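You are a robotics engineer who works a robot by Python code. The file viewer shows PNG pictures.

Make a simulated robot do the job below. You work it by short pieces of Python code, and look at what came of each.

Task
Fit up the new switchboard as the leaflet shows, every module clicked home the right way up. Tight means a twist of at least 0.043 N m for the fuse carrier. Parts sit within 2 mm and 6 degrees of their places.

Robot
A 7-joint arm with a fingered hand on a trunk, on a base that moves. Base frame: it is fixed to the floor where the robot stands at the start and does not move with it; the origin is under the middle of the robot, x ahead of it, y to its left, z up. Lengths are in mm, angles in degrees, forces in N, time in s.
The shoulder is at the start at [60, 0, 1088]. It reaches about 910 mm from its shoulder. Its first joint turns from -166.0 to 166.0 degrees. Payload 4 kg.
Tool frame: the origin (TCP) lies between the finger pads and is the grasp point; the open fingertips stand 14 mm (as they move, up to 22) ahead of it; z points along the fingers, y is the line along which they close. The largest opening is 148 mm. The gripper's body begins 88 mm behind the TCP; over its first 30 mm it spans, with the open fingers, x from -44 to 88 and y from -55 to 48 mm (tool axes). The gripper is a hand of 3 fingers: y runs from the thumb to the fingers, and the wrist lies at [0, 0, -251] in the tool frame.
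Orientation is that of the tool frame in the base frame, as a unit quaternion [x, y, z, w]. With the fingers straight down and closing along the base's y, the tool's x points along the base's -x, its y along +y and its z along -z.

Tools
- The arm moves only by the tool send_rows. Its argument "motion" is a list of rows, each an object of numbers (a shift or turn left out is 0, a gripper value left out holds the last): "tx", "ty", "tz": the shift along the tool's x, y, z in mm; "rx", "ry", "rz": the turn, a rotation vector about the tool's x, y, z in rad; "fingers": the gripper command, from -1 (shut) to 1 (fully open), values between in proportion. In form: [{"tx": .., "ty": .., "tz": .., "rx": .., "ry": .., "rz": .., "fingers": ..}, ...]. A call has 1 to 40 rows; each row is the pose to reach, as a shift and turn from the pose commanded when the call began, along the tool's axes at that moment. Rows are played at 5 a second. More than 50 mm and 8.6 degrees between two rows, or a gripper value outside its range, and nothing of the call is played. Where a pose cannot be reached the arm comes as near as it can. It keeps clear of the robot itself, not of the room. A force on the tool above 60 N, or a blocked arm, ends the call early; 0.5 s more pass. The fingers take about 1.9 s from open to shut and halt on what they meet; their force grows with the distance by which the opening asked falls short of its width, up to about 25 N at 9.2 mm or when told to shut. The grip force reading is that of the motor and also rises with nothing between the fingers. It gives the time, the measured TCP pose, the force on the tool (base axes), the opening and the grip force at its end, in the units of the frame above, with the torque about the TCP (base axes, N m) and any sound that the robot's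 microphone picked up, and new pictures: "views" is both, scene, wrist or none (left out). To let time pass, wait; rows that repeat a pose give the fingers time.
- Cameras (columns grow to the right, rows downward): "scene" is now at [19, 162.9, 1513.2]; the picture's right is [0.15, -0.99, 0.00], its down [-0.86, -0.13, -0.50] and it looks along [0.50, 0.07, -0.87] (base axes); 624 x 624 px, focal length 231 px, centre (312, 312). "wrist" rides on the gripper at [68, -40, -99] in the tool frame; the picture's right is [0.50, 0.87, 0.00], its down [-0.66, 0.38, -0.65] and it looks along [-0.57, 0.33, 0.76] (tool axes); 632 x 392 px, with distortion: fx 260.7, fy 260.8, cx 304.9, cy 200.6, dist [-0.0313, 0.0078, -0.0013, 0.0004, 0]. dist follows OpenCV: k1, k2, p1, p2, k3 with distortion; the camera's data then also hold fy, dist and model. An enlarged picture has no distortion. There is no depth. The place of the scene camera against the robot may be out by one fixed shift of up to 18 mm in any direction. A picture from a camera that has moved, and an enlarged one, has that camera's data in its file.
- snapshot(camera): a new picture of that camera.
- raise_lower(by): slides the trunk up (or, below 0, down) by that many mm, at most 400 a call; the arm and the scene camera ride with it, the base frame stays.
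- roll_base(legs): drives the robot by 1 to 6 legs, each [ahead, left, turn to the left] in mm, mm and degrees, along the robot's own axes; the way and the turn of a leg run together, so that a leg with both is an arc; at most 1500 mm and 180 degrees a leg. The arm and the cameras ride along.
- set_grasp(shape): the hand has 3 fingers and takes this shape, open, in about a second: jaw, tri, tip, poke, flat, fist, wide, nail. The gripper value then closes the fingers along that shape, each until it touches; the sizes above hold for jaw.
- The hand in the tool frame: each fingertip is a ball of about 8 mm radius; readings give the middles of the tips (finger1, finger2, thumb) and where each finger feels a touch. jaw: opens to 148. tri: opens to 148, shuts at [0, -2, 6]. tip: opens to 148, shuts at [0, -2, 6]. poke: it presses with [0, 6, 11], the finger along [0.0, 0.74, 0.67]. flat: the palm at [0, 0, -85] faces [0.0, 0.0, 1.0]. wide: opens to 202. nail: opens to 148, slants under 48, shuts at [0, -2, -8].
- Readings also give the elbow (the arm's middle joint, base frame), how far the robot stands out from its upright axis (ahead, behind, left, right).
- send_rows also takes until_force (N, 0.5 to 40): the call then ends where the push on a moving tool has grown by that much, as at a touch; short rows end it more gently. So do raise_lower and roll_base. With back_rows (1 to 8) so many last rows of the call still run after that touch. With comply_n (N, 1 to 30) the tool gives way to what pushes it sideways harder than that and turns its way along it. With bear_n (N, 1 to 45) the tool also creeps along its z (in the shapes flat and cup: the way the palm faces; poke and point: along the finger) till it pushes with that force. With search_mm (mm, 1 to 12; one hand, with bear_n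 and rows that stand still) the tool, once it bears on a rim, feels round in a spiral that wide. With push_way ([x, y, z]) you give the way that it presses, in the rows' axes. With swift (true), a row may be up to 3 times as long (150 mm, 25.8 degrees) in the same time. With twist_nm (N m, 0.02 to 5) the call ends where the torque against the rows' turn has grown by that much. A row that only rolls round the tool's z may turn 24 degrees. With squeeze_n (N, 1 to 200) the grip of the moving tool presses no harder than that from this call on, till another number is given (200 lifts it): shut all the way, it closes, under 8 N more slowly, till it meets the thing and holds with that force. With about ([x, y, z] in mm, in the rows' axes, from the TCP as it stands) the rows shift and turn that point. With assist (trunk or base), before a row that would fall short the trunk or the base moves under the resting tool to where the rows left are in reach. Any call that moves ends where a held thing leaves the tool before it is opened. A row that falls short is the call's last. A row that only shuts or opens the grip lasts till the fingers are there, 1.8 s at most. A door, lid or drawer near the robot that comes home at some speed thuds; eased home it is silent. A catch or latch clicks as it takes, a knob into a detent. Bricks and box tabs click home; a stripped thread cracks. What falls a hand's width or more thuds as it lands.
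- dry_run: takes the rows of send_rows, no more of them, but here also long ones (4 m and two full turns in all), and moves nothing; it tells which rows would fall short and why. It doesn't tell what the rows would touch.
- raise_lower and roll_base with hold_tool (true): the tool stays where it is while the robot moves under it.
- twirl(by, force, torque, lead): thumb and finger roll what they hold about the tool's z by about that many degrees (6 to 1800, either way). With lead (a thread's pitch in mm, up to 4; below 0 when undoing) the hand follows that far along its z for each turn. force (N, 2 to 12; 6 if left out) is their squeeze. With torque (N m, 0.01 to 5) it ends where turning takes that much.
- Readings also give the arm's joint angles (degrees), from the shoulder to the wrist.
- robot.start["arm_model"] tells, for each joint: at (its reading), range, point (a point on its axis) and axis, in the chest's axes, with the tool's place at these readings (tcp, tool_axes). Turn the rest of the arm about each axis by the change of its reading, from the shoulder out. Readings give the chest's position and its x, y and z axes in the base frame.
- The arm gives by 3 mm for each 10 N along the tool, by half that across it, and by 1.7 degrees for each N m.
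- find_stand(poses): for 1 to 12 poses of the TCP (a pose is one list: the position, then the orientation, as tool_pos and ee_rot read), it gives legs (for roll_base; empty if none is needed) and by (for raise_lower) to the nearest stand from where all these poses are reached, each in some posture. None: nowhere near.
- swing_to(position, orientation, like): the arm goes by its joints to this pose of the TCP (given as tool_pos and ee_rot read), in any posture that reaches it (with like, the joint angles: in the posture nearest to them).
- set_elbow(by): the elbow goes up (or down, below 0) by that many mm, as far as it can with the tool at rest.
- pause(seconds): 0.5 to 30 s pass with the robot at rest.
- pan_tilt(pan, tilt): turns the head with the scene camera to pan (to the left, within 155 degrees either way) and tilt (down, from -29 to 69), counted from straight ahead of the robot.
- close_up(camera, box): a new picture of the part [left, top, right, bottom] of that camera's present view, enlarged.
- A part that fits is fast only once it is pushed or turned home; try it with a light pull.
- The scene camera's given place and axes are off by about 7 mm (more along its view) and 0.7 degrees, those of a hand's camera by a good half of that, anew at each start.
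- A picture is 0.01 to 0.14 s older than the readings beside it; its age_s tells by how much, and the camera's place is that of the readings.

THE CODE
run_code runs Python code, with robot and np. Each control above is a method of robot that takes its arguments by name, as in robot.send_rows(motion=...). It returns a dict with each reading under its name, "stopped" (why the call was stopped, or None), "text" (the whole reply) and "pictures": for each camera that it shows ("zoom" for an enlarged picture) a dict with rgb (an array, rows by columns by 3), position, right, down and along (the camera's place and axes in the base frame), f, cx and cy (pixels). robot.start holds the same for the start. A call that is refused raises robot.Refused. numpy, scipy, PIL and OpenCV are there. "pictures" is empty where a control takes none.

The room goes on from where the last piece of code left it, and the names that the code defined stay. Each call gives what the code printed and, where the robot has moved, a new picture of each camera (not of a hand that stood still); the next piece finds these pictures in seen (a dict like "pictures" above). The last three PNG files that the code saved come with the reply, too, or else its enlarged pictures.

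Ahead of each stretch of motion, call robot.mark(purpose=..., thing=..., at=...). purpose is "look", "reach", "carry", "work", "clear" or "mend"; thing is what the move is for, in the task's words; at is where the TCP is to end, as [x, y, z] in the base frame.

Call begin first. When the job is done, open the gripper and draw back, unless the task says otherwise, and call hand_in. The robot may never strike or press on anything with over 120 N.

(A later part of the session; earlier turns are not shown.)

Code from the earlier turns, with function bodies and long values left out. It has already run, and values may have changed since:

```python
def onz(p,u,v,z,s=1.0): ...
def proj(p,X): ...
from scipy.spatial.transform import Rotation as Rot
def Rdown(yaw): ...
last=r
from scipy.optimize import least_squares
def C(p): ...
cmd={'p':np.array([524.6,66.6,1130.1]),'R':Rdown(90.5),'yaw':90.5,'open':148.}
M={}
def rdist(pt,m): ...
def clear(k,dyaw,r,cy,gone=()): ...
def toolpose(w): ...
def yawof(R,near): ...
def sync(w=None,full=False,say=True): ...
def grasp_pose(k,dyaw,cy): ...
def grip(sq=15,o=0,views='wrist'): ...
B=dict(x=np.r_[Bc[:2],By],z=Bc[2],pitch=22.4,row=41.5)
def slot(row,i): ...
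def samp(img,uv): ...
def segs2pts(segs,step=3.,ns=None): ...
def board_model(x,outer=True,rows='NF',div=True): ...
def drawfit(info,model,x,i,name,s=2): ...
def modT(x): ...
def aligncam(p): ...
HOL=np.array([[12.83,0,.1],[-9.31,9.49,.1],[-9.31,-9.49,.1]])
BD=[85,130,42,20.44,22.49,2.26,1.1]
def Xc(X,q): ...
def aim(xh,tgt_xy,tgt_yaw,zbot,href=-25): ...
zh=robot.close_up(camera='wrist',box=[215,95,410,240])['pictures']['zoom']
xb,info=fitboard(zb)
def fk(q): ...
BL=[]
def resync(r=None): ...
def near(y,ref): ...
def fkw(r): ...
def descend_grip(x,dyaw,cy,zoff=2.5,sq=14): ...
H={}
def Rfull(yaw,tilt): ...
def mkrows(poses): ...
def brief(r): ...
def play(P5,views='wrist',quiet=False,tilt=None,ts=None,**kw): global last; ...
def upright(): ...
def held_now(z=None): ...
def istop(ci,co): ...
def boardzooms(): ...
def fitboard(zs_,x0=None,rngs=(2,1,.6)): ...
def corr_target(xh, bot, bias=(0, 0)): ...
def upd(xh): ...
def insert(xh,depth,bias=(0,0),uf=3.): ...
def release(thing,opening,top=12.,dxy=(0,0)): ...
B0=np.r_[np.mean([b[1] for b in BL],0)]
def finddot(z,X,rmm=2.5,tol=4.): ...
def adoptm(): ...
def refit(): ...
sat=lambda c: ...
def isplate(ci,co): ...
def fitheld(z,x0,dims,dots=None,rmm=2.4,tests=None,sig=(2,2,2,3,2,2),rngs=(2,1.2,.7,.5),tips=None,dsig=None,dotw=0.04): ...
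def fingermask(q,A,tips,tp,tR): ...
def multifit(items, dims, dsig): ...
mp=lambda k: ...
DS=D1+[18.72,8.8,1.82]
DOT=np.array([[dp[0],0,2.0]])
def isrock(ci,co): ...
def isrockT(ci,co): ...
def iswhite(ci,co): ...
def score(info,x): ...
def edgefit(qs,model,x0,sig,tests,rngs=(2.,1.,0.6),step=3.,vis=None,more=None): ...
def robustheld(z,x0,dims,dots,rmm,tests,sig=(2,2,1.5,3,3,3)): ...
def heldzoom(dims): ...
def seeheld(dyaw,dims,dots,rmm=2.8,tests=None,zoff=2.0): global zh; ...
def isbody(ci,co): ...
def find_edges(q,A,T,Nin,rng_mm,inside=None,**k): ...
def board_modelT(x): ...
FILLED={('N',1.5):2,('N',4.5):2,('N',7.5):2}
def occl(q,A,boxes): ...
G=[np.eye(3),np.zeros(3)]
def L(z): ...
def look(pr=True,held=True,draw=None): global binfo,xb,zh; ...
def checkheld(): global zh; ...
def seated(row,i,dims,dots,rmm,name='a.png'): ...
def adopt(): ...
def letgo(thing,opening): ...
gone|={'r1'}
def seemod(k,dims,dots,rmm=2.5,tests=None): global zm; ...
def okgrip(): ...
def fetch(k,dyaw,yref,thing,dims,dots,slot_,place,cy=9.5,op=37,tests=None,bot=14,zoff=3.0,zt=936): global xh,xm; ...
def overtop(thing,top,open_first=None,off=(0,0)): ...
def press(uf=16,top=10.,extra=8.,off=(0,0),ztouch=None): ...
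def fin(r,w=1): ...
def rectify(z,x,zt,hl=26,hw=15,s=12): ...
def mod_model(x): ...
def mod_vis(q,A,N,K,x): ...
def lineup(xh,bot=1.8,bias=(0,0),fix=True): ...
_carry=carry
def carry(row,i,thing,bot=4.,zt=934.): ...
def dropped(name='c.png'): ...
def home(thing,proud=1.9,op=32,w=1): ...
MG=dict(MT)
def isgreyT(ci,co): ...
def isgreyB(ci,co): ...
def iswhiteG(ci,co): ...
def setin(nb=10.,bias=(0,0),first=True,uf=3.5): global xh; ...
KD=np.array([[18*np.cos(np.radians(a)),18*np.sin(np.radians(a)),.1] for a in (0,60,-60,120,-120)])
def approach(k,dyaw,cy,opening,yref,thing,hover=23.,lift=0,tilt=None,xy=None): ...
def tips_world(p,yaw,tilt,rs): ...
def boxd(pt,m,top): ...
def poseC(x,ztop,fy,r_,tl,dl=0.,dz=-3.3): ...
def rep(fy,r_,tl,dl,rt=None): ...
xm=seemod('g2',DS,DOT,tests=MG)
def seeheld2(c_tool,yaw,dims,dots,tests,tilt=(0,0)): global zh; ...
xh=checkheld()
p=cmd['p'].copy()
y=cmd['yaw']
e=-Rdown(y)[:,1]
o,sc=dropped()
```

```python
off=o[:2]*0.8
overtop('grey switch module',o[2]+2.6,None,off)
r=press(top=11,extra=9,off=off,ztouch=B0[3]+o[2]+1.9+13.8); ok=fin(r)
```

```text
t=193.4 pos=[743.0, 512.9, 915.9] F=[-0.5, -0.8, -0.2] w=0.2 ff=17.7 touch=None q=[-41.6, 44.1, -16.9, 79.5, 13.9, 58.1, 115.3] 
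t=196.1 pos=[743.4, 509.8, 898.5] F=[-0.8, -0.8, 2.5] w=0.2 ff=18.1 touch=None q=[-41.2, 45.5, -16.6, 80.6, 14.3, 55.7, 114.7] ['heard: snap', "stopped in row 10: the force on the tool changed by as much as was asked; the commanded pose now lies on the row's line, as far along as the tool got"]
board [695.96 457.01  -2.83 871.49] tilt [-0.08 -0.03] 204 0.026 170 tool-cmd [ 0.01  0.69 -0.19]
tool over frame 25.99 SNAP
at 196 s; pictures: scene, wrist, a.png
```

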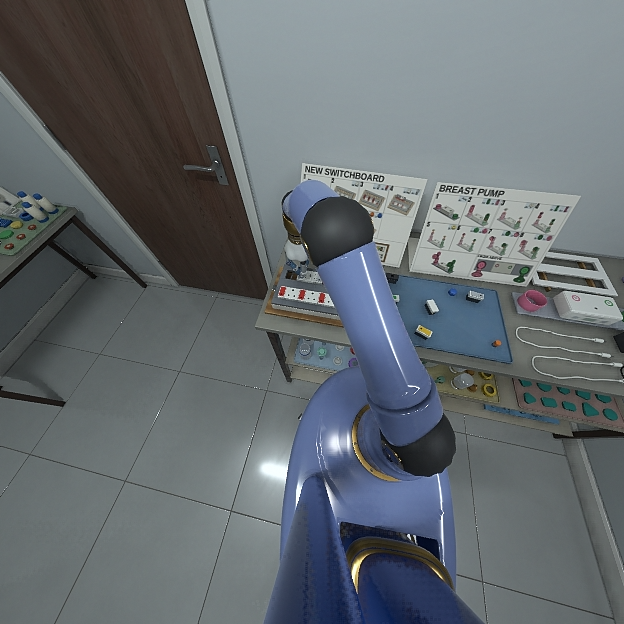

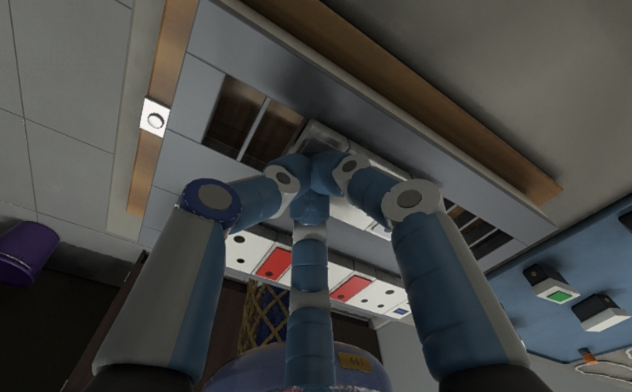

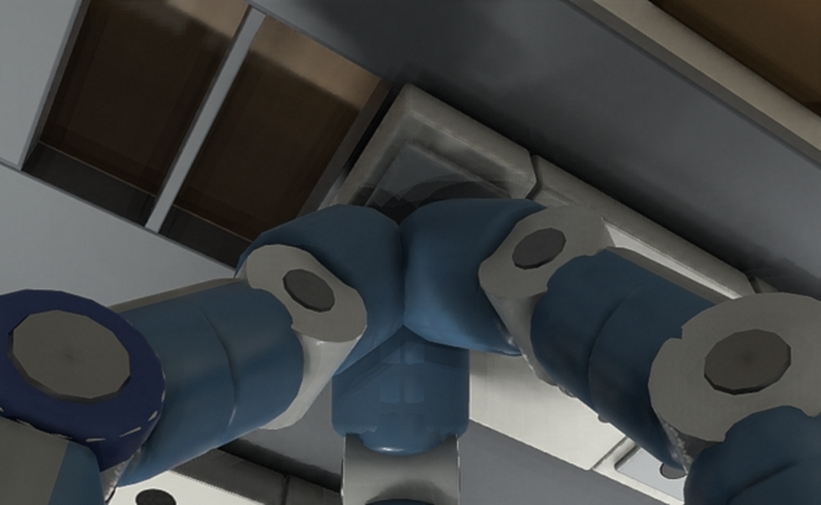

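```python
def fetch(k,dyaw,yref,thing,dims,dots,slot_,place,cy=10.5,op=37,tests=None,bot=14,zoff=3.3,zt=936,lift=0):
    global xm,xh
    approach(k,dyaw,cy,op,yref,thing,lift=lift); xm=seemod(k,dims,dots,tests=tests)
    assert H['seen']>50 and np.linalg.norm(xm[:2]-M[k]['x'][:2])<4
    adoptm(); descend_grip(xm,dyaw,cy,zoff=zoff,sq=12); assert okgrip()
    xh=seeheld(dyaw,dims,dots,2.5,tests); assert abs(xh[4])<5 and abs(xh[5])<5
    gone.add(k); H['place']=place
    carry(*slot_,thing,bot=bot,zt=zt); look(); xh=checkheld()
fetch('g1',180,-9,'grey switch module',DS,DOT,('F',0),177,tests=MG,bot=5,lift=18,zt=938)
```

```text
t=199.5 pos=[578.7, 193.7, 882.0] F=[0.3, 0.7, 1.0] w=37.2 ff=0.1 touch=None q=[0.8, 15.8, -6.4, 136.9, 4.1, 27.6, -1.1] 
g1 seen [590.33 193.56 857.4  170.91] map [590.3 192.8 170.8] 213 0.053 152 1 tool-cmd [-2.09 -0.54 -1.58]
t=201.6 pos=[581.7, 193.9, 860.8] F=[-0.8, -0.5, -0.9] w=22.2 ff=11.5 touch=[[12.1, 9.8, 5.4], [-11.6, 8.6, 4.6], [0.2, -10.7, 6.0]] q=[1.2, 19.8, -5.8, 136.8, 5.1, 23.7, -1.3] 
   move err (fk) [ 0.84 -0.85  0.11]
held: in tool [ 1.06 11.11  2.6 ] yaw rel -179.36 tilt [ 1.53 -0.24] 143 0.049 108 1
t=207.4 pos=[757.5, 557.6, 909.7] F=[0.0, 0.5, -0.8] w=23.2 ff=12.3 touch=[[10.6, 9.3, 5.2], [-11.7, 7.9, 4.8], [-0.2, -10.4, 5.0]] q=[-16.3, 54.6, 33.3, 66.9, -29.1, 66.4, -126.2] 
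board [695.79 456.46  -3.45 872.23] tilt [-0.84 -0.53] 80 0.078 44 tool-cmd [ 1.84  1.87 -0.05]
held: foot-slot [2.19 1.89] top-slot [1.74 2.1 ] over frame 5.38 dyaw 0.12 tilt [-0.41 -0.86] | shift [-0.5   0.44  0.31] tool [ 0.75 12.51  2.31] 109 0.034 90 1
at 207 s; pictures: scene, wrist, a.png, b.png
```

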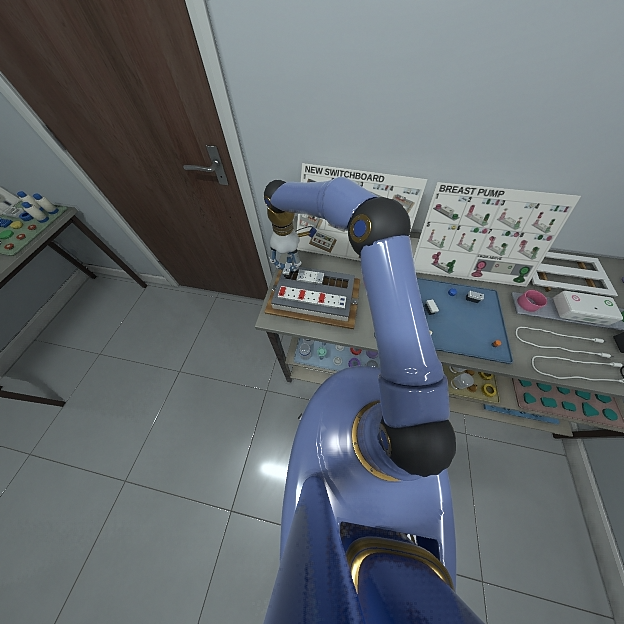

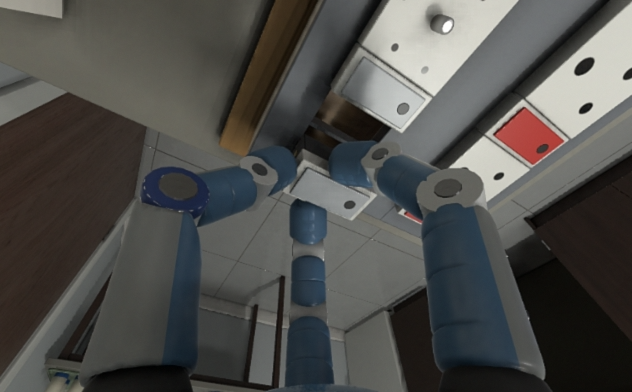

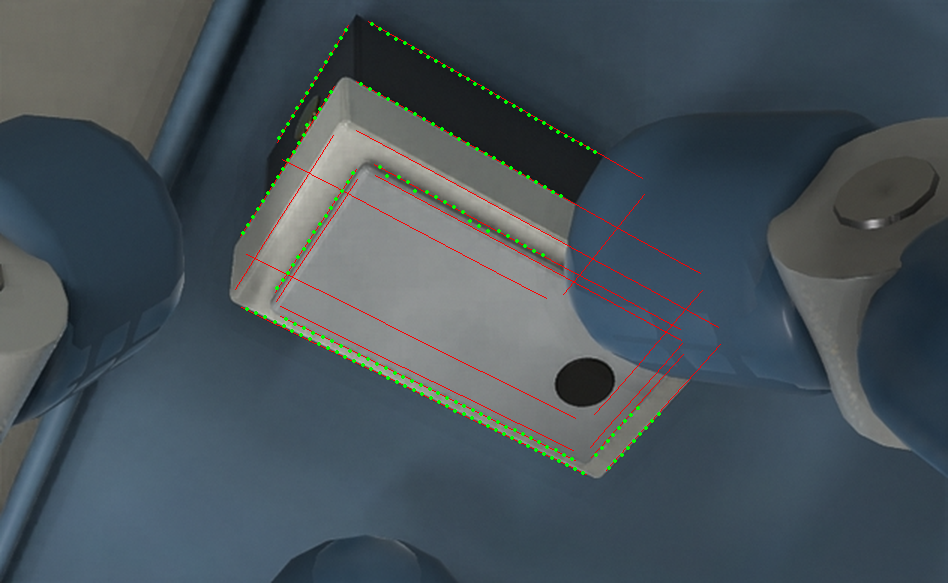

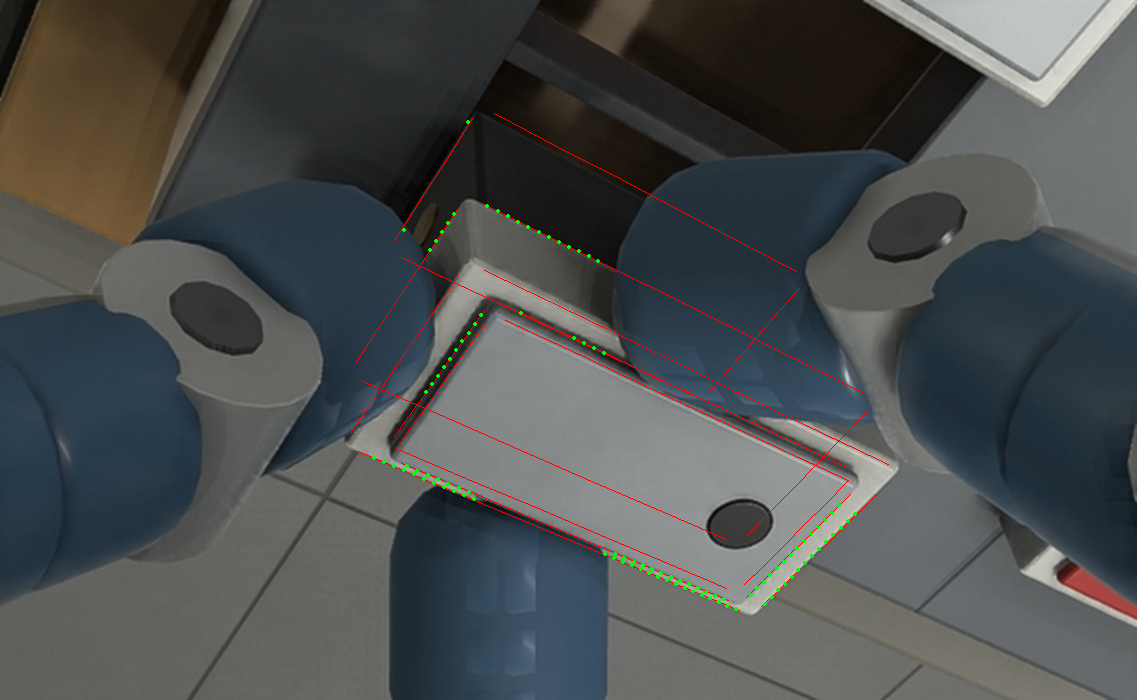

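```python
LMK={('N',0):(DOT,2.5),('N',3):(DOT,2.5),('N',6):(DOT,2.5),('N',1.5):(HOL,2.8),('N',4.5):(HOL,2.8),('N',7.5):(HOL,2.8),('F',3.5):(KD,1.4),('F',5):(DOT,2.5),('F',2):(DOT,2.5),('F',0):(DOT,2.5),('F',1):(DOT,2.5),('F',6):(DOT,2.5)}
def boardzooms():
    return [robot.close_up(camera='wrist',box=b)['pictures']['zoom'] for b in ([100,0,310,130],[300,0,510,130],[290,170,500,300],[130,170,340,300],[60,70,270,200],[360,70,570,200],[422,0,632,130],[422,110,632,240])]
def bT(x):
    Rt=Rot.from_rotvec(np.radians([x[11],x[12],0])).as_matrix(); c=np.array([x[13],x[14],x[3]])
    return Rt@Rot.from_euler('z',x[2],degrees=True).as_matrix(), c+Rt@(np.array([x[0],x[1],x[3]])-c)
EXTRA_BOX=[]
def look(pr=True,held=True,draw=None,edges=True):
    global zh,xb,binfo,bdots
    zb=boardzooms(); tp,tR=toolpose(zb[0]); tips=last['fingertips']; Rb=Rot.from_euler('z',B0[2],degrees=True).as_matrix()
    B.update(x=B0[:3].copy(),z=B0[3])
    boxes=[(np.r_[slot(*k),B0[3]],Rb,np.array([-24.,-w*11.25-1.5,-1]),np.array([24.,w*11.25+1.5,12.5])) for k,w in FILLED.items()]; hb=list(EXTRA_BOX)
    if held and 'c' in H:
        d=H['dims']; hb.append((tp+tR@H['c'],tR@H['R'],np.array([-d[0]-2.5,-d[1]-2.5,-12]),np.array([d[0]+2.5,d[1]+2.5,3]))); hb.append((tp+tR@H['c'],tR@H['R'],np.array([-d[3]-2,-d[4]-2,-31]),np.array([d[3]+2,d[4]+2,0])))
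    vis=lambda q,A,N,K,x: fingermask(q,A,tips,tp,tR)&occl(q,A,boxes+hb)
    qs=[C(q) for q in zb]; bdots=[]
    for k in FILLED:
        if k not in LMK: continue
        for h in LMK[k][0]:
            loc=np.array([42.*(1 if k[0]=='F' else -1),(4.5-k[1])*22.49,10.])+h; X=B0[[0,1,3]]+Rb@loc
            if not(fingermask(qs[0],X[None],tips,tp,tR)&occl(qs[0],X[None],hb))[0]: continue
            j=int(np.argmin([np.abs((proj(q,X)[0]-[316,195])/[316,195]).max() for q in qs]))
            if np.abs((proj(qs[j],X)[0]-[316,195])/[316,195]).max()>0.93: continue
            d=finddot(zb[j],X,LMK[k][1],3.5)
            if d is not None: bdots.append((loc,qs[j],d))
    def more(x):
        Rs,ps=bT(x); return np.concatenate([(proj(q,ps+Rs@l)[0]-d)*np.linalg.norm(ps+Rs@l-q['position'])/q['f']/0.05 for l,q,d in bdots]) if bdots else []
    x=np.r_[B0,BD,0,0,tp[0],tp[1]]
    if len(bdots)>=2:
        def f(y):
            xx=x.copy(); xx[:4]=y; return np.r_[more(xx),(y-B0)/[1.2,1.2,.15,1.2]]
        x[:4]=least_squares(f,B0,loss='soft_l1',f_scale=3).x; rg=(1.2,.8)
    else: rg=(3,2,1)
    x,info=edgefit(qs,board_modelT,x,[2,2,.3,2]+[0]*11,{'t':istop},rngs=rg,step=3,vis=vis,more=more)
    xb,info=edgefit(qs,board_modelT,x,[2,2,.3,2]+[0]*7+[.12,.12,0,0],{'t':istop},rngs=(.8,.5,.4),step=2.5,vis=vis,more=more); binfo=info
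    Rs,ps=bT(xb); G[0]=Rb@Rs.T; G[1]=B0[[0,1,3]]-G[0]@ps
    zh=L(robot.close_up(camera='wrist',box=[215,95,410,240])['pictures']['zoom']); tp,tR=toolpose(zh); BL.append((cmd['yaw'],xb[:4].copy(),info['n'],xb[11:13].copy()))
    dres=np.linalg.norm(np.reshape(more(xb),(-1,2)),axis=1)*.05 if bdots else np.zeros(1)
    if pr: print('board',xb[:4],'tilt',xb[11:13],info['n'],round(info['med'],3),round(info['score']),'dots',len(bdots),'med %.2f max %.2f'%(np.median(dres),dres.max()),'tool-cmd',tp-cmd['p'])
    if draw is not None: drawfit(info,board_modelT,xb,draw,'c.png',1.6)
    return tp,tR
look(draw=1); xh=checkheld()
```

```text
board [696.01 456.07  -3.03 871.74] tilt [0.07 0.04] 97 0.024 86 dots 4 med 0.45 max 0.73 tool-cmd [1.97 2.39 0.45]
held: foot-slot [2.64 1.98] top-slot [1.89 2.68] over frame 5.77 dyaw -0.30 tilt [-1.34 -1.43] | shift [-0.   -0.01 -0.  ] tool [ 0.74 12.51  2.31] 108 0.031 89 1
at 207 s; pictures: c.png, b.png
```

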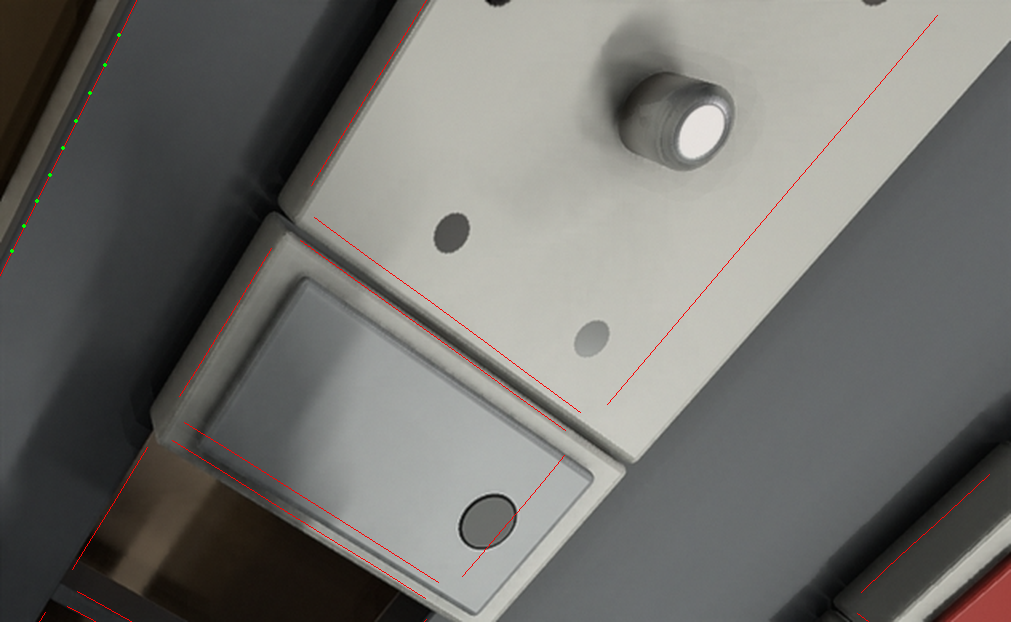

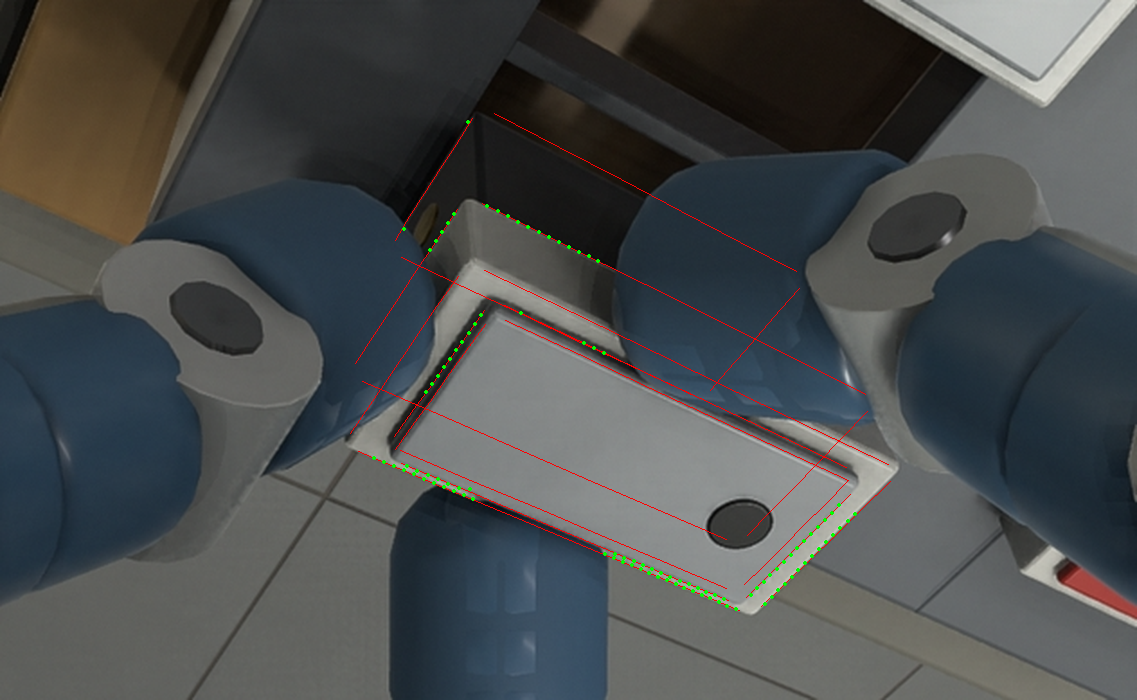

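```python
import inspect
DW=0.25
def look(pr=True,held=True,draw=None):
    global zh,xb,binfo,bdots
    zb=boardzooms(); tp,tR=toolpose(zb[0]); tips=last['fingertips']; Rb=Rot.from_euler('z',B0[2],degrees=True).as_matrix()
    B.update(x=B0[:3].copy(),z=B0[3])
    boxes=[(np.r_[slot(*k),B0[3]],Rb,np.array([-24.,-w*11.25-1.5,-1]),np.array([24.,w*11.25+1.5,12.5])) for k,w in FILLED.items()]; hb=list(EXTRA_BOX)
    if held and 'c' in H:
        d=H['dims']; hb.append((tp+tR@H['c'],tR@H['R'],np.array([-d[0]-2.5,-d[1]-2.5,-12]),np.array([d[0]+2.5,d[1]+2.5,3]))); hb.append((tp+tR@H['c'],tR@H['R'],np.array([-d[3]-2,-d[4]-2,-31]),np.array([d[3]+2,d[4]+2,0])))
    vis=lambda q,A,N,K,x: fingermask(q,A,tips,tp,tR)&occl(q,A,boxes+hb)
    qs=[C(q) for q in zb]; bdots=[]
    for k in FILLED:
        if k not in LMK: continue
        for h in LMK[k][0]:
            loc=np.array([42.*(1 if k[0]=='F' else -1),(4.5-k[1])*22.49,10.])+h; X=B0[[0,1,3]]+Rb@loc
            if not(fingermask(qs[0],X[None],tips,tp,tR)&occl(qs[0],X[None],hb))[0]: continue
            j=int(np.argmin([np.abs((proj(q,X)[0]-[316,195])/[316,195]).max() for q in qs]))
            if np.abs((proj(qs[j],X)[0]-[316,195])/[316,195]).max()>0.93: continue
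            d=finddot(zb[j],X,LMK[k][1],3.5)
            if d is not None: bdots.append((loc,qs[j],d,k))
    def more(x):
        Rs,ps=bT(x); return np.concatenate([(proj(q,ps+Rs@l)[0]-d)*np.linalg.norm(ps+Rs@l-q['position'])/q['f']/DW for l,q,d,k in bdots]) if bdots else []
    x=np.r_[B0,BD,0,0,tp[0],tp[1]]
    if len(bdots)>=3:
        def f(y):
            xx=x.copy(); xx[:4]=y; return np.r_[more(xx),(y-B0)/[1.,1.,.12,1.]]
        x[:4]=least_squares(f,B0,loss='soft_l1',f_scale=3).x; rg=(1.8,1.2,.8)
    else: rg=(3,2,1)
    x,info=edgefit(qs,board_modelT,x,[2,2,.15,2]+[0]*11,{'t':istop},rngs=rg,step=3,vis=vis,more=more)
    xb,info=edgefit(qs,board_modelT,x,[2,2,.15,2]+[0]*7+[.1,.1,0,0],{'t':istop},rngs=(.8,.5,.4),step=2.5,vis=vis,more=more); binfo=info
    Rs,ps=bT(xb); G[0]=Rb@Rs.T; G[1]=B0[[0,1,3]]-G[0]@ps
    zh=L(robot.close_up(camera='wrist',box=[215,95,410,240])['pictures']['zoom']); tp,tR=toolpose(zh); BL.append((cmd['yaw'],xb[:4].copy(),info['n'],xb[11:13].copy()))
    offs={}
    for l,q,d,k in bdots:
        X=onz(L(q),*d,B0[3]+l[2]); offs.setdefault(k,[]).append((Rb.T@(X-B0[[0,1,3]])-l)[:2])
    if pr: print('board',xb[:4],'tilt',xb[11:13],info['n'],round(info['med'],3),round(info['score']),'tool-cmd',tp-cmd['p'],'| seated',{k[0]+str(k[1]):np.mean(v,0).round(2).tolist() for k,v in offs.items()})
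    if draw is not None: drawfit(info,board_modelT,xb,draw,'c.png',1.6)
    return tp,tR
look(); xh=checkheld()
lineup(xh,1.8,(0,0.3)); look(draw=0); xh=checkheld()
```

```text
board [696.05 456.15  -3.01 871.83] tilt [-0.01 -0.02] 98 0.02 90 tool-cmd [2.01 2.24 0.36] | seated {'N3': [0.21, -0.49], 'F3.5': [0.38, -0.27], 'F2': [0.09, -0.15]}
held: foot-slot [2.67 1.81] top-slot [1.95 2.53] over frame 5.73 dyaw -0.33 tilt [-1.38 -1.38] | shift [ 0.03 -0.07  0.04] tool [ 0.76 12.49  2.28] 108 0.032 88 1
t=208.3 pos=[755.6, 553.2, 905.5] F=[0.7, 0.5, -0.7] w=23.1 ff=12.2 touch=[[10.6, 10.5, 4.0], [-10.8, 9.1, 5.2], [0.0, -10.1, 5.7]] q=[-14.7, 54.9, 34.4, 67.7, -27.9, 65.8, -127.9] 
board [696.21 457.21  -3.02 871.68] tilt [ 0.04 -0.14] 95 0.016 89 tool-cmd [-0.13 -0.39  0.33] | seated {'N3': [0.28, -0.35], 'F3.5': [0.54, -0.0], 'F2': [0.23, -0.04]}
held: foot-slot [-0.29  0.01] top-slot [-0.11 -0.18] over frame 2.09 dyaw 0.36 tilt [0.36 0.33] | shift [-0.14  0.19 -0.04] tool [ 0.72 12.56  2.33] 116 0.032 98 1
at 208 s; pictures: scene, wrist, c.png, b.png
```

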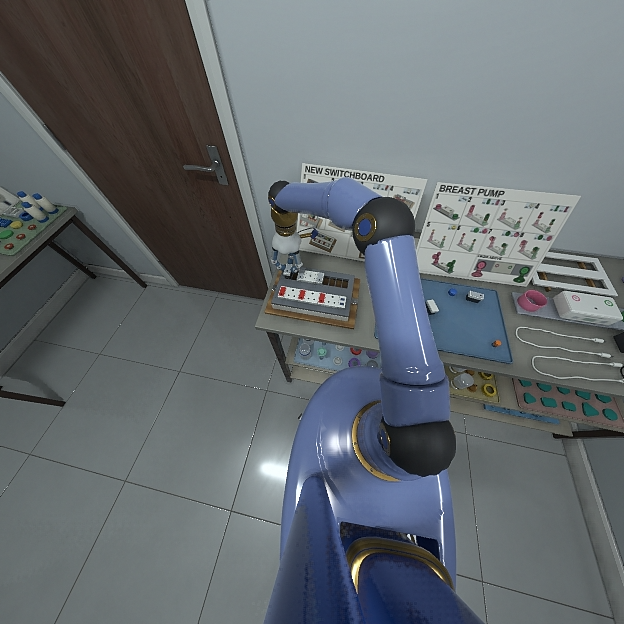

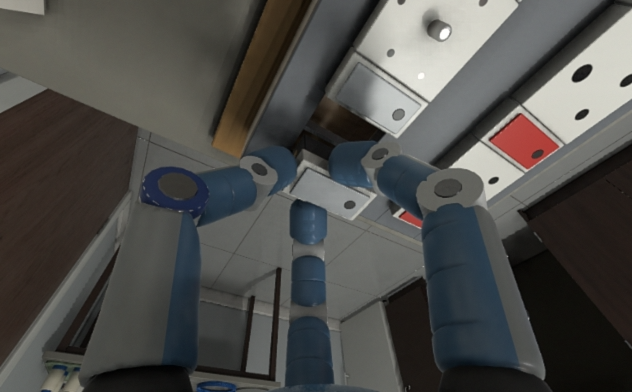

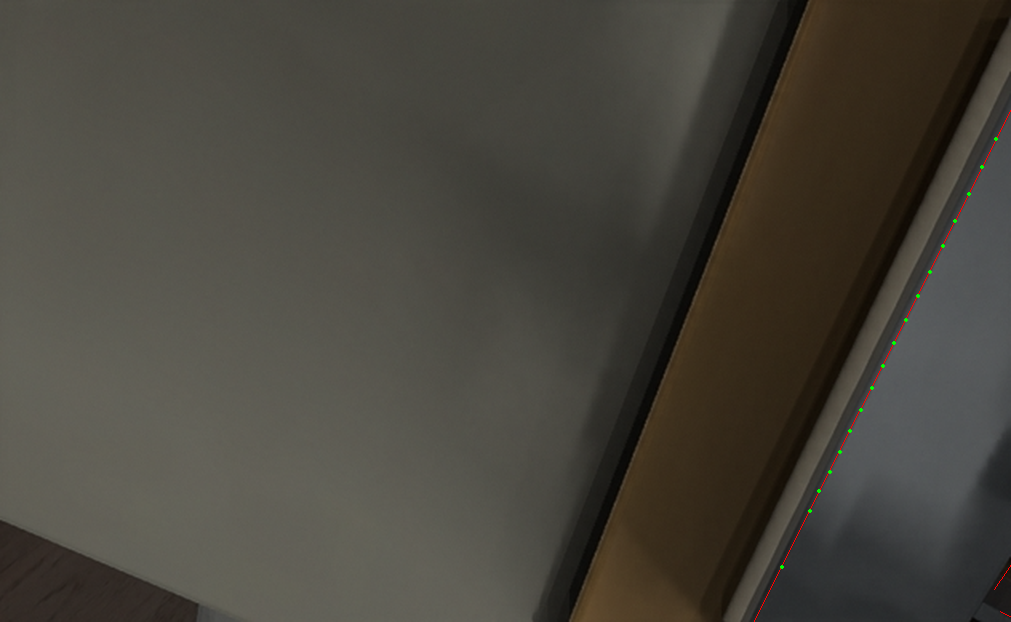

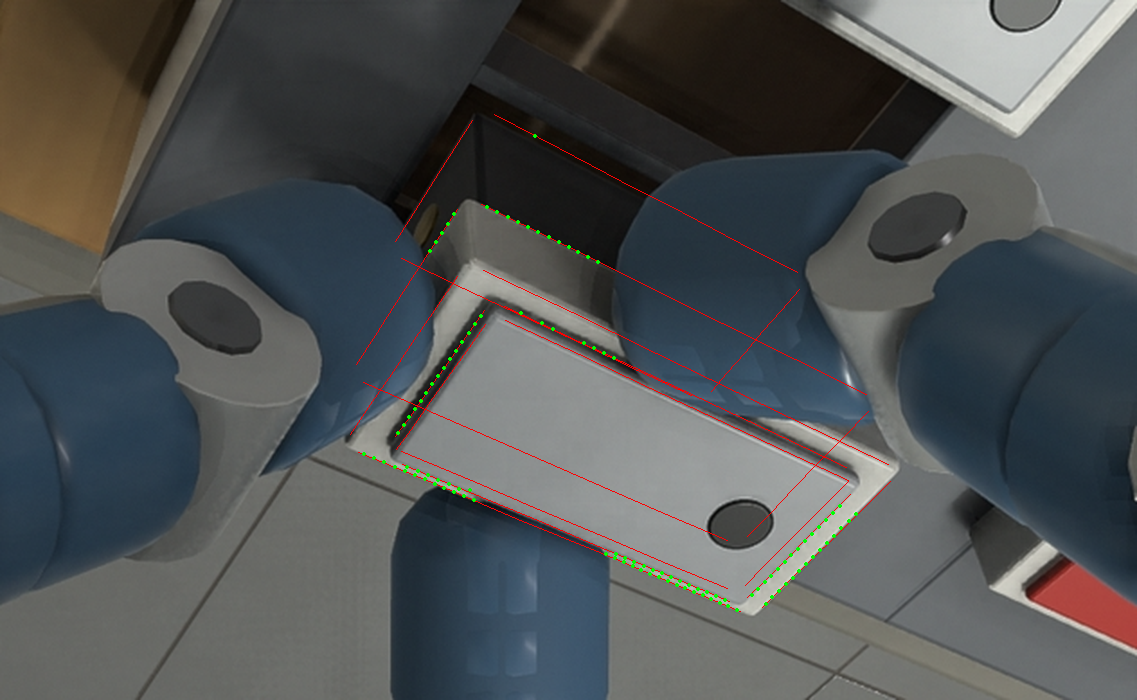

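```python
r=insert(xh,8.5,(0,.2),5); look(); xh=checkheld()
assert H['bot']<-3.5
ok=home('grey switch module')
```

```text
t=210.3 pos=[756.0, 553.5, 896.7] F=[1.6, -1.1, 2.1] w=22.3 ff=11.7 touch=[[12.0, 9.2, 4.9], [-10.6, 8.6, 5.2], [-0.5, -10.1, 5.2]] q=[-14.8, 55.6, 34.0, 67.7, -28.1, 65.0, -127.4] ["stopped in row 5: the force on the tool changed by as much as was asked; the commanded pose now lies on the row's line, as far along as the tool got"]
board [696.77 457.29  -2.92 871.28] tilt [ 0.02 -0.04] 50 0.013 49 tool-cmd [0.69 0.73 0.8 ] | seated {'F3.5': [0.48, -0.19], 'F2': [0.14, -0.17]}
held: foot-slot [ 0.13 -0.67] top-slot [ 1.16 -1.16] over frame -5.60 dyaw 0.30 tilt [0.95 1.97] | shift [-0.65 -0.11  0.41] tool [ 1.1  12.29  1.91] 136 0.044 102 1
t=211.7 pos=[755.8, 554.0, 896.8] F=[0.0, 0.0, -0.4] w=33.2 ff=0.0 touch=None q=[-14.8, 55.6, 34.0, 67.7, -28.1, 65.0, -127.4] 
let go: off [ 1.24 -1.31 24.58] dyaw 0.24 tilt [1.44 2.12] 205 138
t=214.2 pos=[745.6, 553.4, 914.4] F=[-0.6, -0.6, -0.3] w=0.0 ff=12.0 touch=None q=[-15.5, 51.9, 33.7, 71.5, -28.8, 64.7, -125.0] 
t=216.8 pos=[744.5, 554.3, 897.6] F=[0.0, -0.2, 1.4] w=0.0 ff=11.9 touch=None q=[-15.8, 53.1, 33.1, 72.2, -29.4, 62.7, -124.4] ['heard: snap', "stopped in row 10: the force on the tool changed by as much as was asked; the commanded pose now lies on the row's line, as far along as the tool got"]
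board [697.36 456.93  -2.83 871.79] tilt [ 0.01 -0.01] 102 0.009 99 tool-cmd [-0.2   0.68 -0.02] | seated {'N3': [0.19, -0.12], 'F3.5': [-0.02, 0.02], 'F2': [-0.15, -0.05]}
tool over frame 25.72 SNAP
at 217 s; pictures: scene, wrist, b.png, c.png, a.png
```

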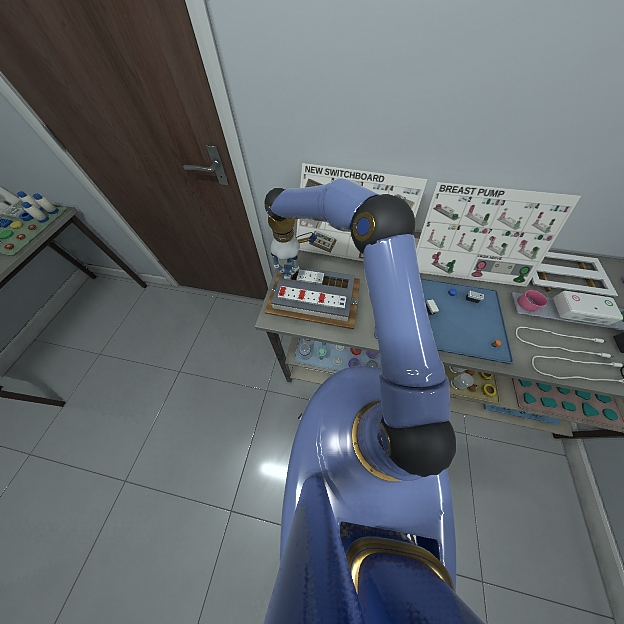

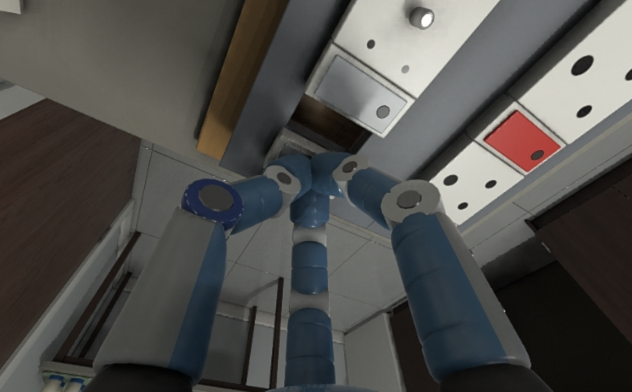

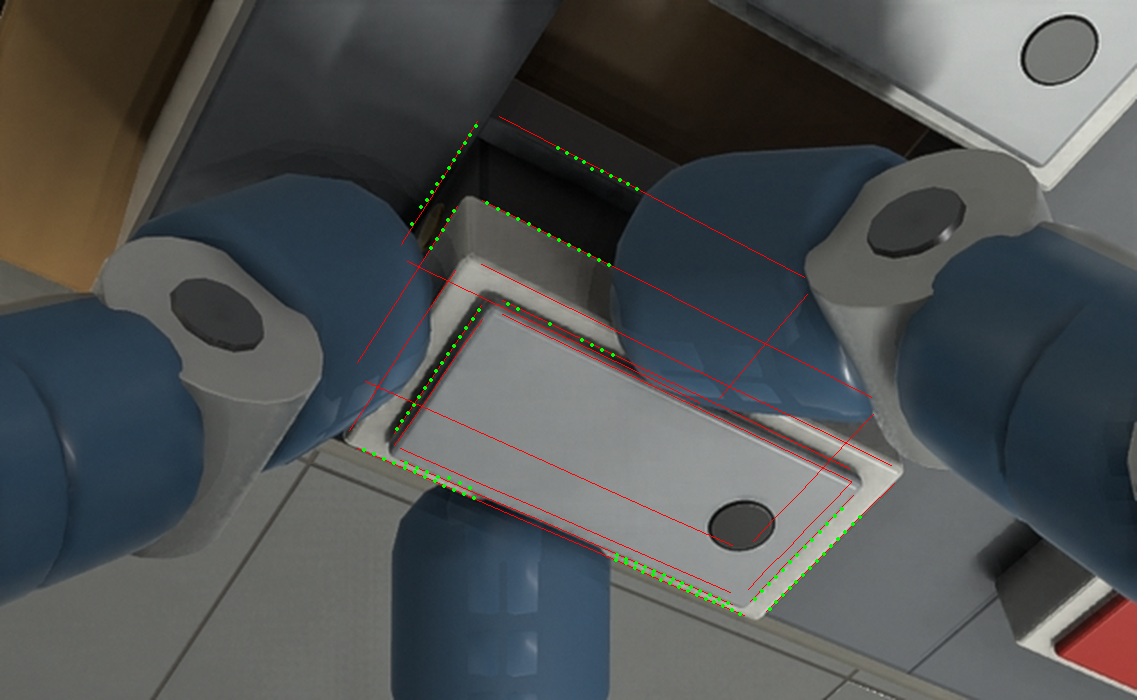

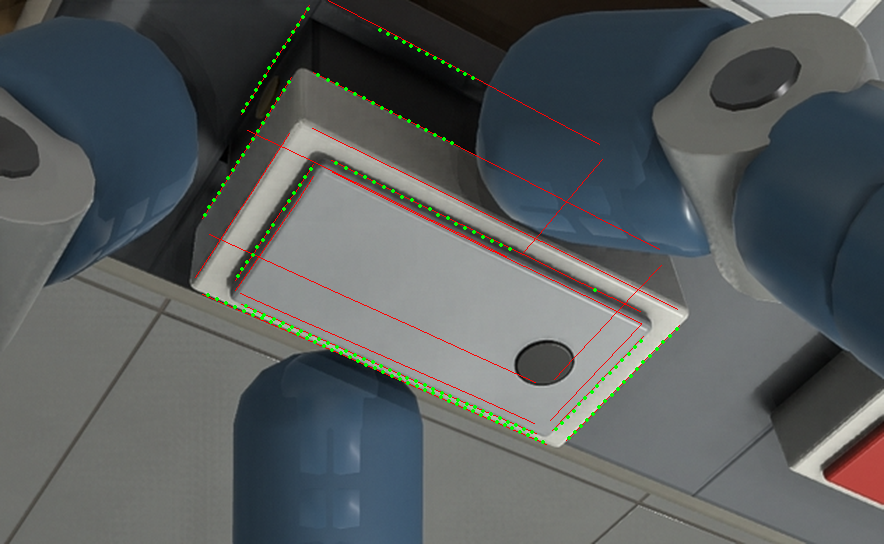

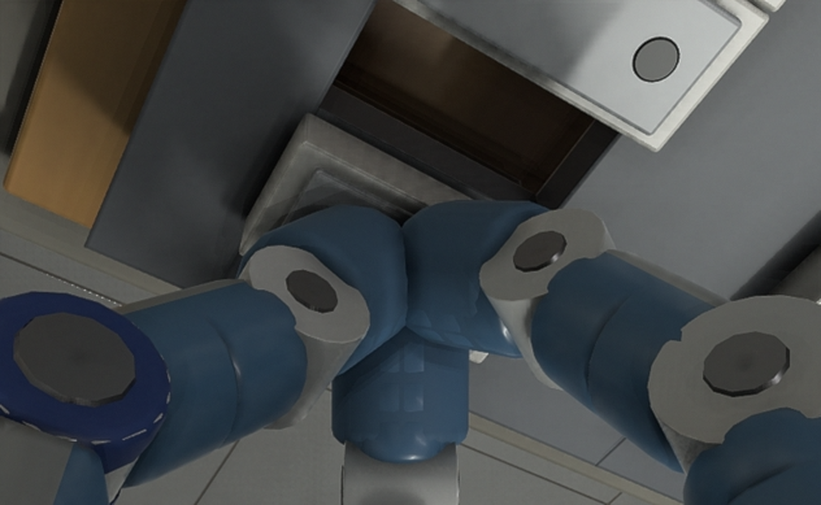

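```python
fetch('g3',0,78,'grey switch module',DS,DOT,('F',1),0,tests=MG,bot=16,lift=18,zt=940,zoff=3.8)
```

```text
t=220.9 pos=[760.3, -110.5, 882.2] F=[0.0, -0.6, 0.3] w=35.2 ff=0.1 touch=None q=[40.4, 53.6, 9.8, 66.4, -9.1, 60.7, -107.7] 
g3 seen [763.02 -99.68 858.08  77.98] map [762.  -99.1  78. ] 195 0.053 139 1 tool-cmd [ 0.43 -1.   -0.74]
t=223.0 pos=[760.0, -110.4, 860.2] F=[0.1, -0.3, -0.3] w=21.3 ff=12.5 touch=[[9.8, 7.9, 5.5], [-12.0, 8.6, 5.1], [-0.2, -9.1, 4.8]] q=[40.2, 55.5, 9.5, 66.8, -9.2, 58.4, -107.1] 
   move err (fk) [-0.05  0.16 -0.76]
held: in tool [-0.25 13.27  2.49] yaw rel 0.19 tilt [-1.62  1.32] 127 0.044 86 1
t=227.0 pos=[727.0, 535.1, 919.9] F=[-0.1, -0.1, 0.0] w=20.5 ff=11.7 touch=[[10.5, 8.8, 5.5], [-11.8, 9.1, 4.1], [0.0, -7.7, 5.1]] q=[-33.8, 42.8, -0.2, 79.2, 0.3, 58.2, 36.9] 
board [696.27 456.7   -2.82 871.75] tilt [ 0.1  -0.07] 327 0.041 265 tool-cmd [-1.65  0.48  0.27] | seated {'N1.5': [-0.1, -0.17], 'N0': [0.44, -0.06], 'N3': [0.45, -0.21], 'F5': [0.45, -0.06], 'F3.5': [0.17, -0.27], 'F0': [-0.4, 0.06]}
held: foot-slot [-3.43  0.43] top-slot [-1.95  0.22] over frame 16.36 dyaw -0.71 tilt [0.4  2.82] | shift [ 0.56 -0.66  0.12] tool [-0.57 14.28  2.38] 100 0.048 74 1
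at 227 s; pictures: scene, wrist, a.png, b.png
```

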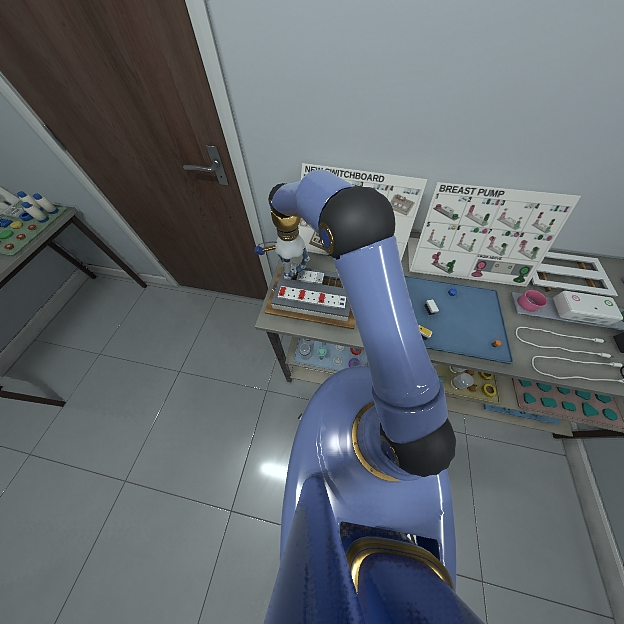

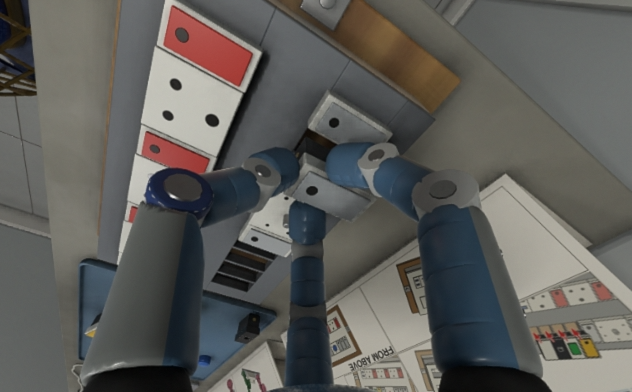

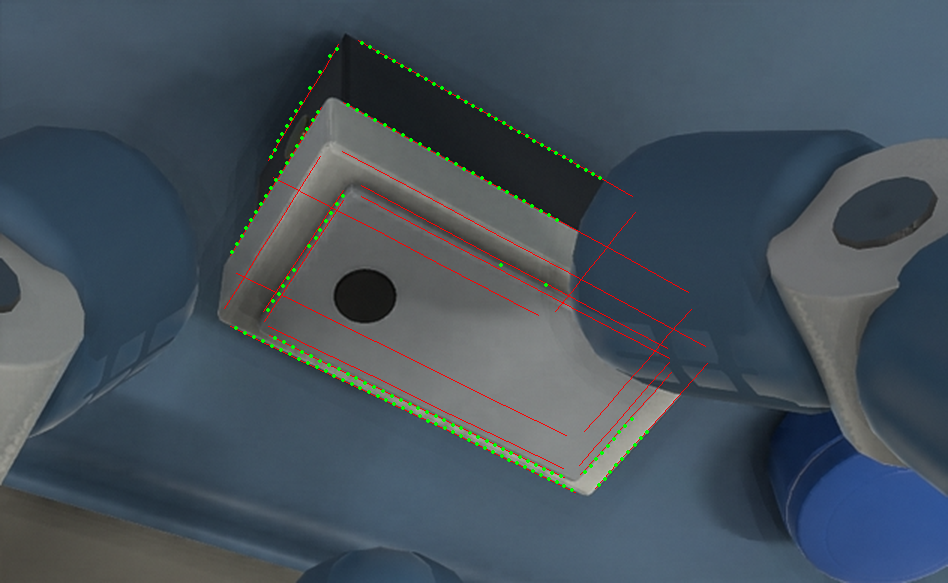

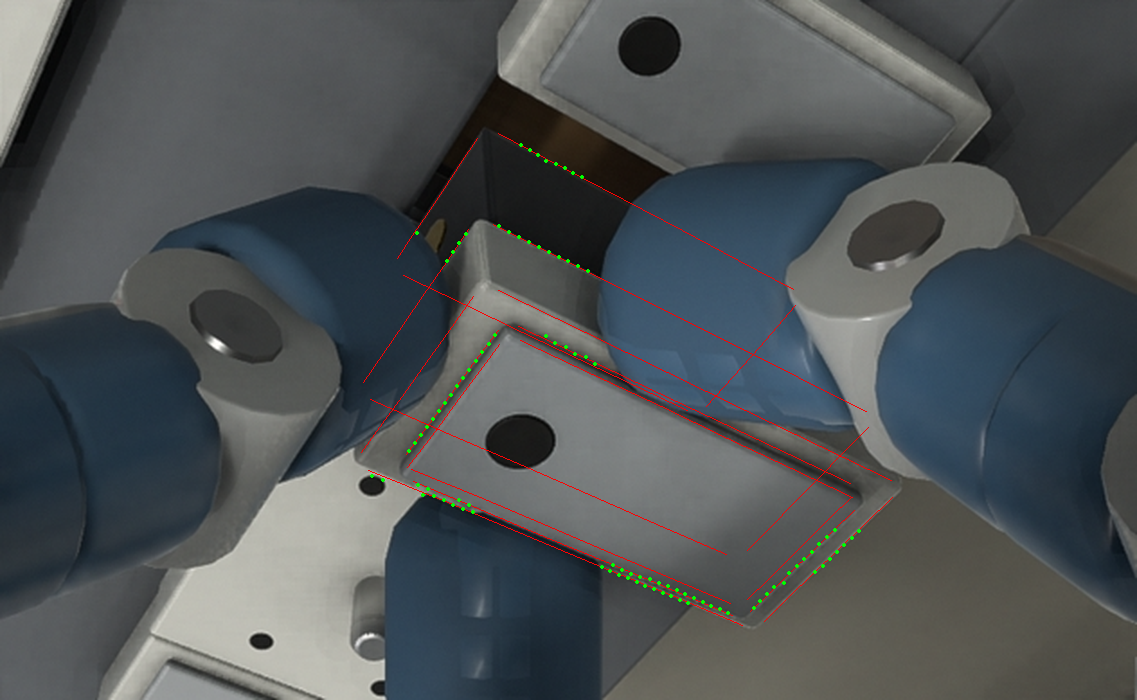

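```python
r=setin(nb=11.7,uf=4)
```

```text
t=228.7 pos=[729.5, 534.0, 903.8] F=[0.1, 0.1, -0.9] w=20.1 ff=12.1 touch=[[10.2, 8.7, 4.2], [-11.2, 10.2, 5.7], [-0.2, -7.9, 5.1]] q=[-35.2, 43.1, -1.2, 82.0, -1.4, 53.1, 37.8] 
board [696.02 455.46  -2.93 871.87] tilt [ 0.03 -0.01] 265 0.04 211 tool-cmd [ 1.03  0.09 -0.81] | seated {'N1.5': [-0.18, -0.21], 'N0': [0.34, -0.09], 'N3': [0.4, -0.21], 'F5': [0.43, -0.13], 'F3.5': [0.18, -0.31]}
held: foot-slot [1.63 0.24] top-slot [1.09 0.08] over frame 1.13 dyaw -0.16 tilt [ 0.3  -1.02] | shift [0.39 0.11 0.05] tool [-0.68 14.22  2.34] 105 0.046 79 1
t=229.4 pos=[727.4, 532.6, 904.6] F=[-0.6, -0.7, 0.2] w=20.3 ff=12.0 touch=[[9.5, 9.1, 4.6], [-12.2, 9.3, 4.8], [-0.5, -7.9, 5.9]] q=[-35.3, 42.7, -1.2, 82.5, -1.4, 52.8, 37.9] 
board [695.2  457.29  -2.92 872.83] tilt [ 0.08 -0.01] 268 0.037 209 tool-cmd [-0.16  0.21  0.48] | seated {'N1.5': [-0.2, -0.24], 'N0': [0.31, -0.11], 'N3': [0.35, -0.27], 'F5': [0.45, -0.15], 'F3.5': [0.18, -0.33]}
held: foot-slot [ 0.6  -1.98] top-slot [-0.3   0.14] over frame 1.16 dyaw 0.35 tilt [-4.04 -1.71] | shift [ 0.69 -2.19 -0.52] tool [-0.56 14.53  2.96] 104 0.03 76 1
Traceback (most recent call last):
  File "code85", line 2, in <module>
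    r=setin(nb=11.7,uf=4)
  File "code65", line 6, in setin
    assert np.abs(H['err']).max()<1.5 and H['bot']>-1.5
           ^^^^^^^^^^^^^^^^^^^^^^^^^^^^^^^^^^^^^^^^^^^^
AssertionError
at 229 s; pictures: scene, wrist, b.png
```

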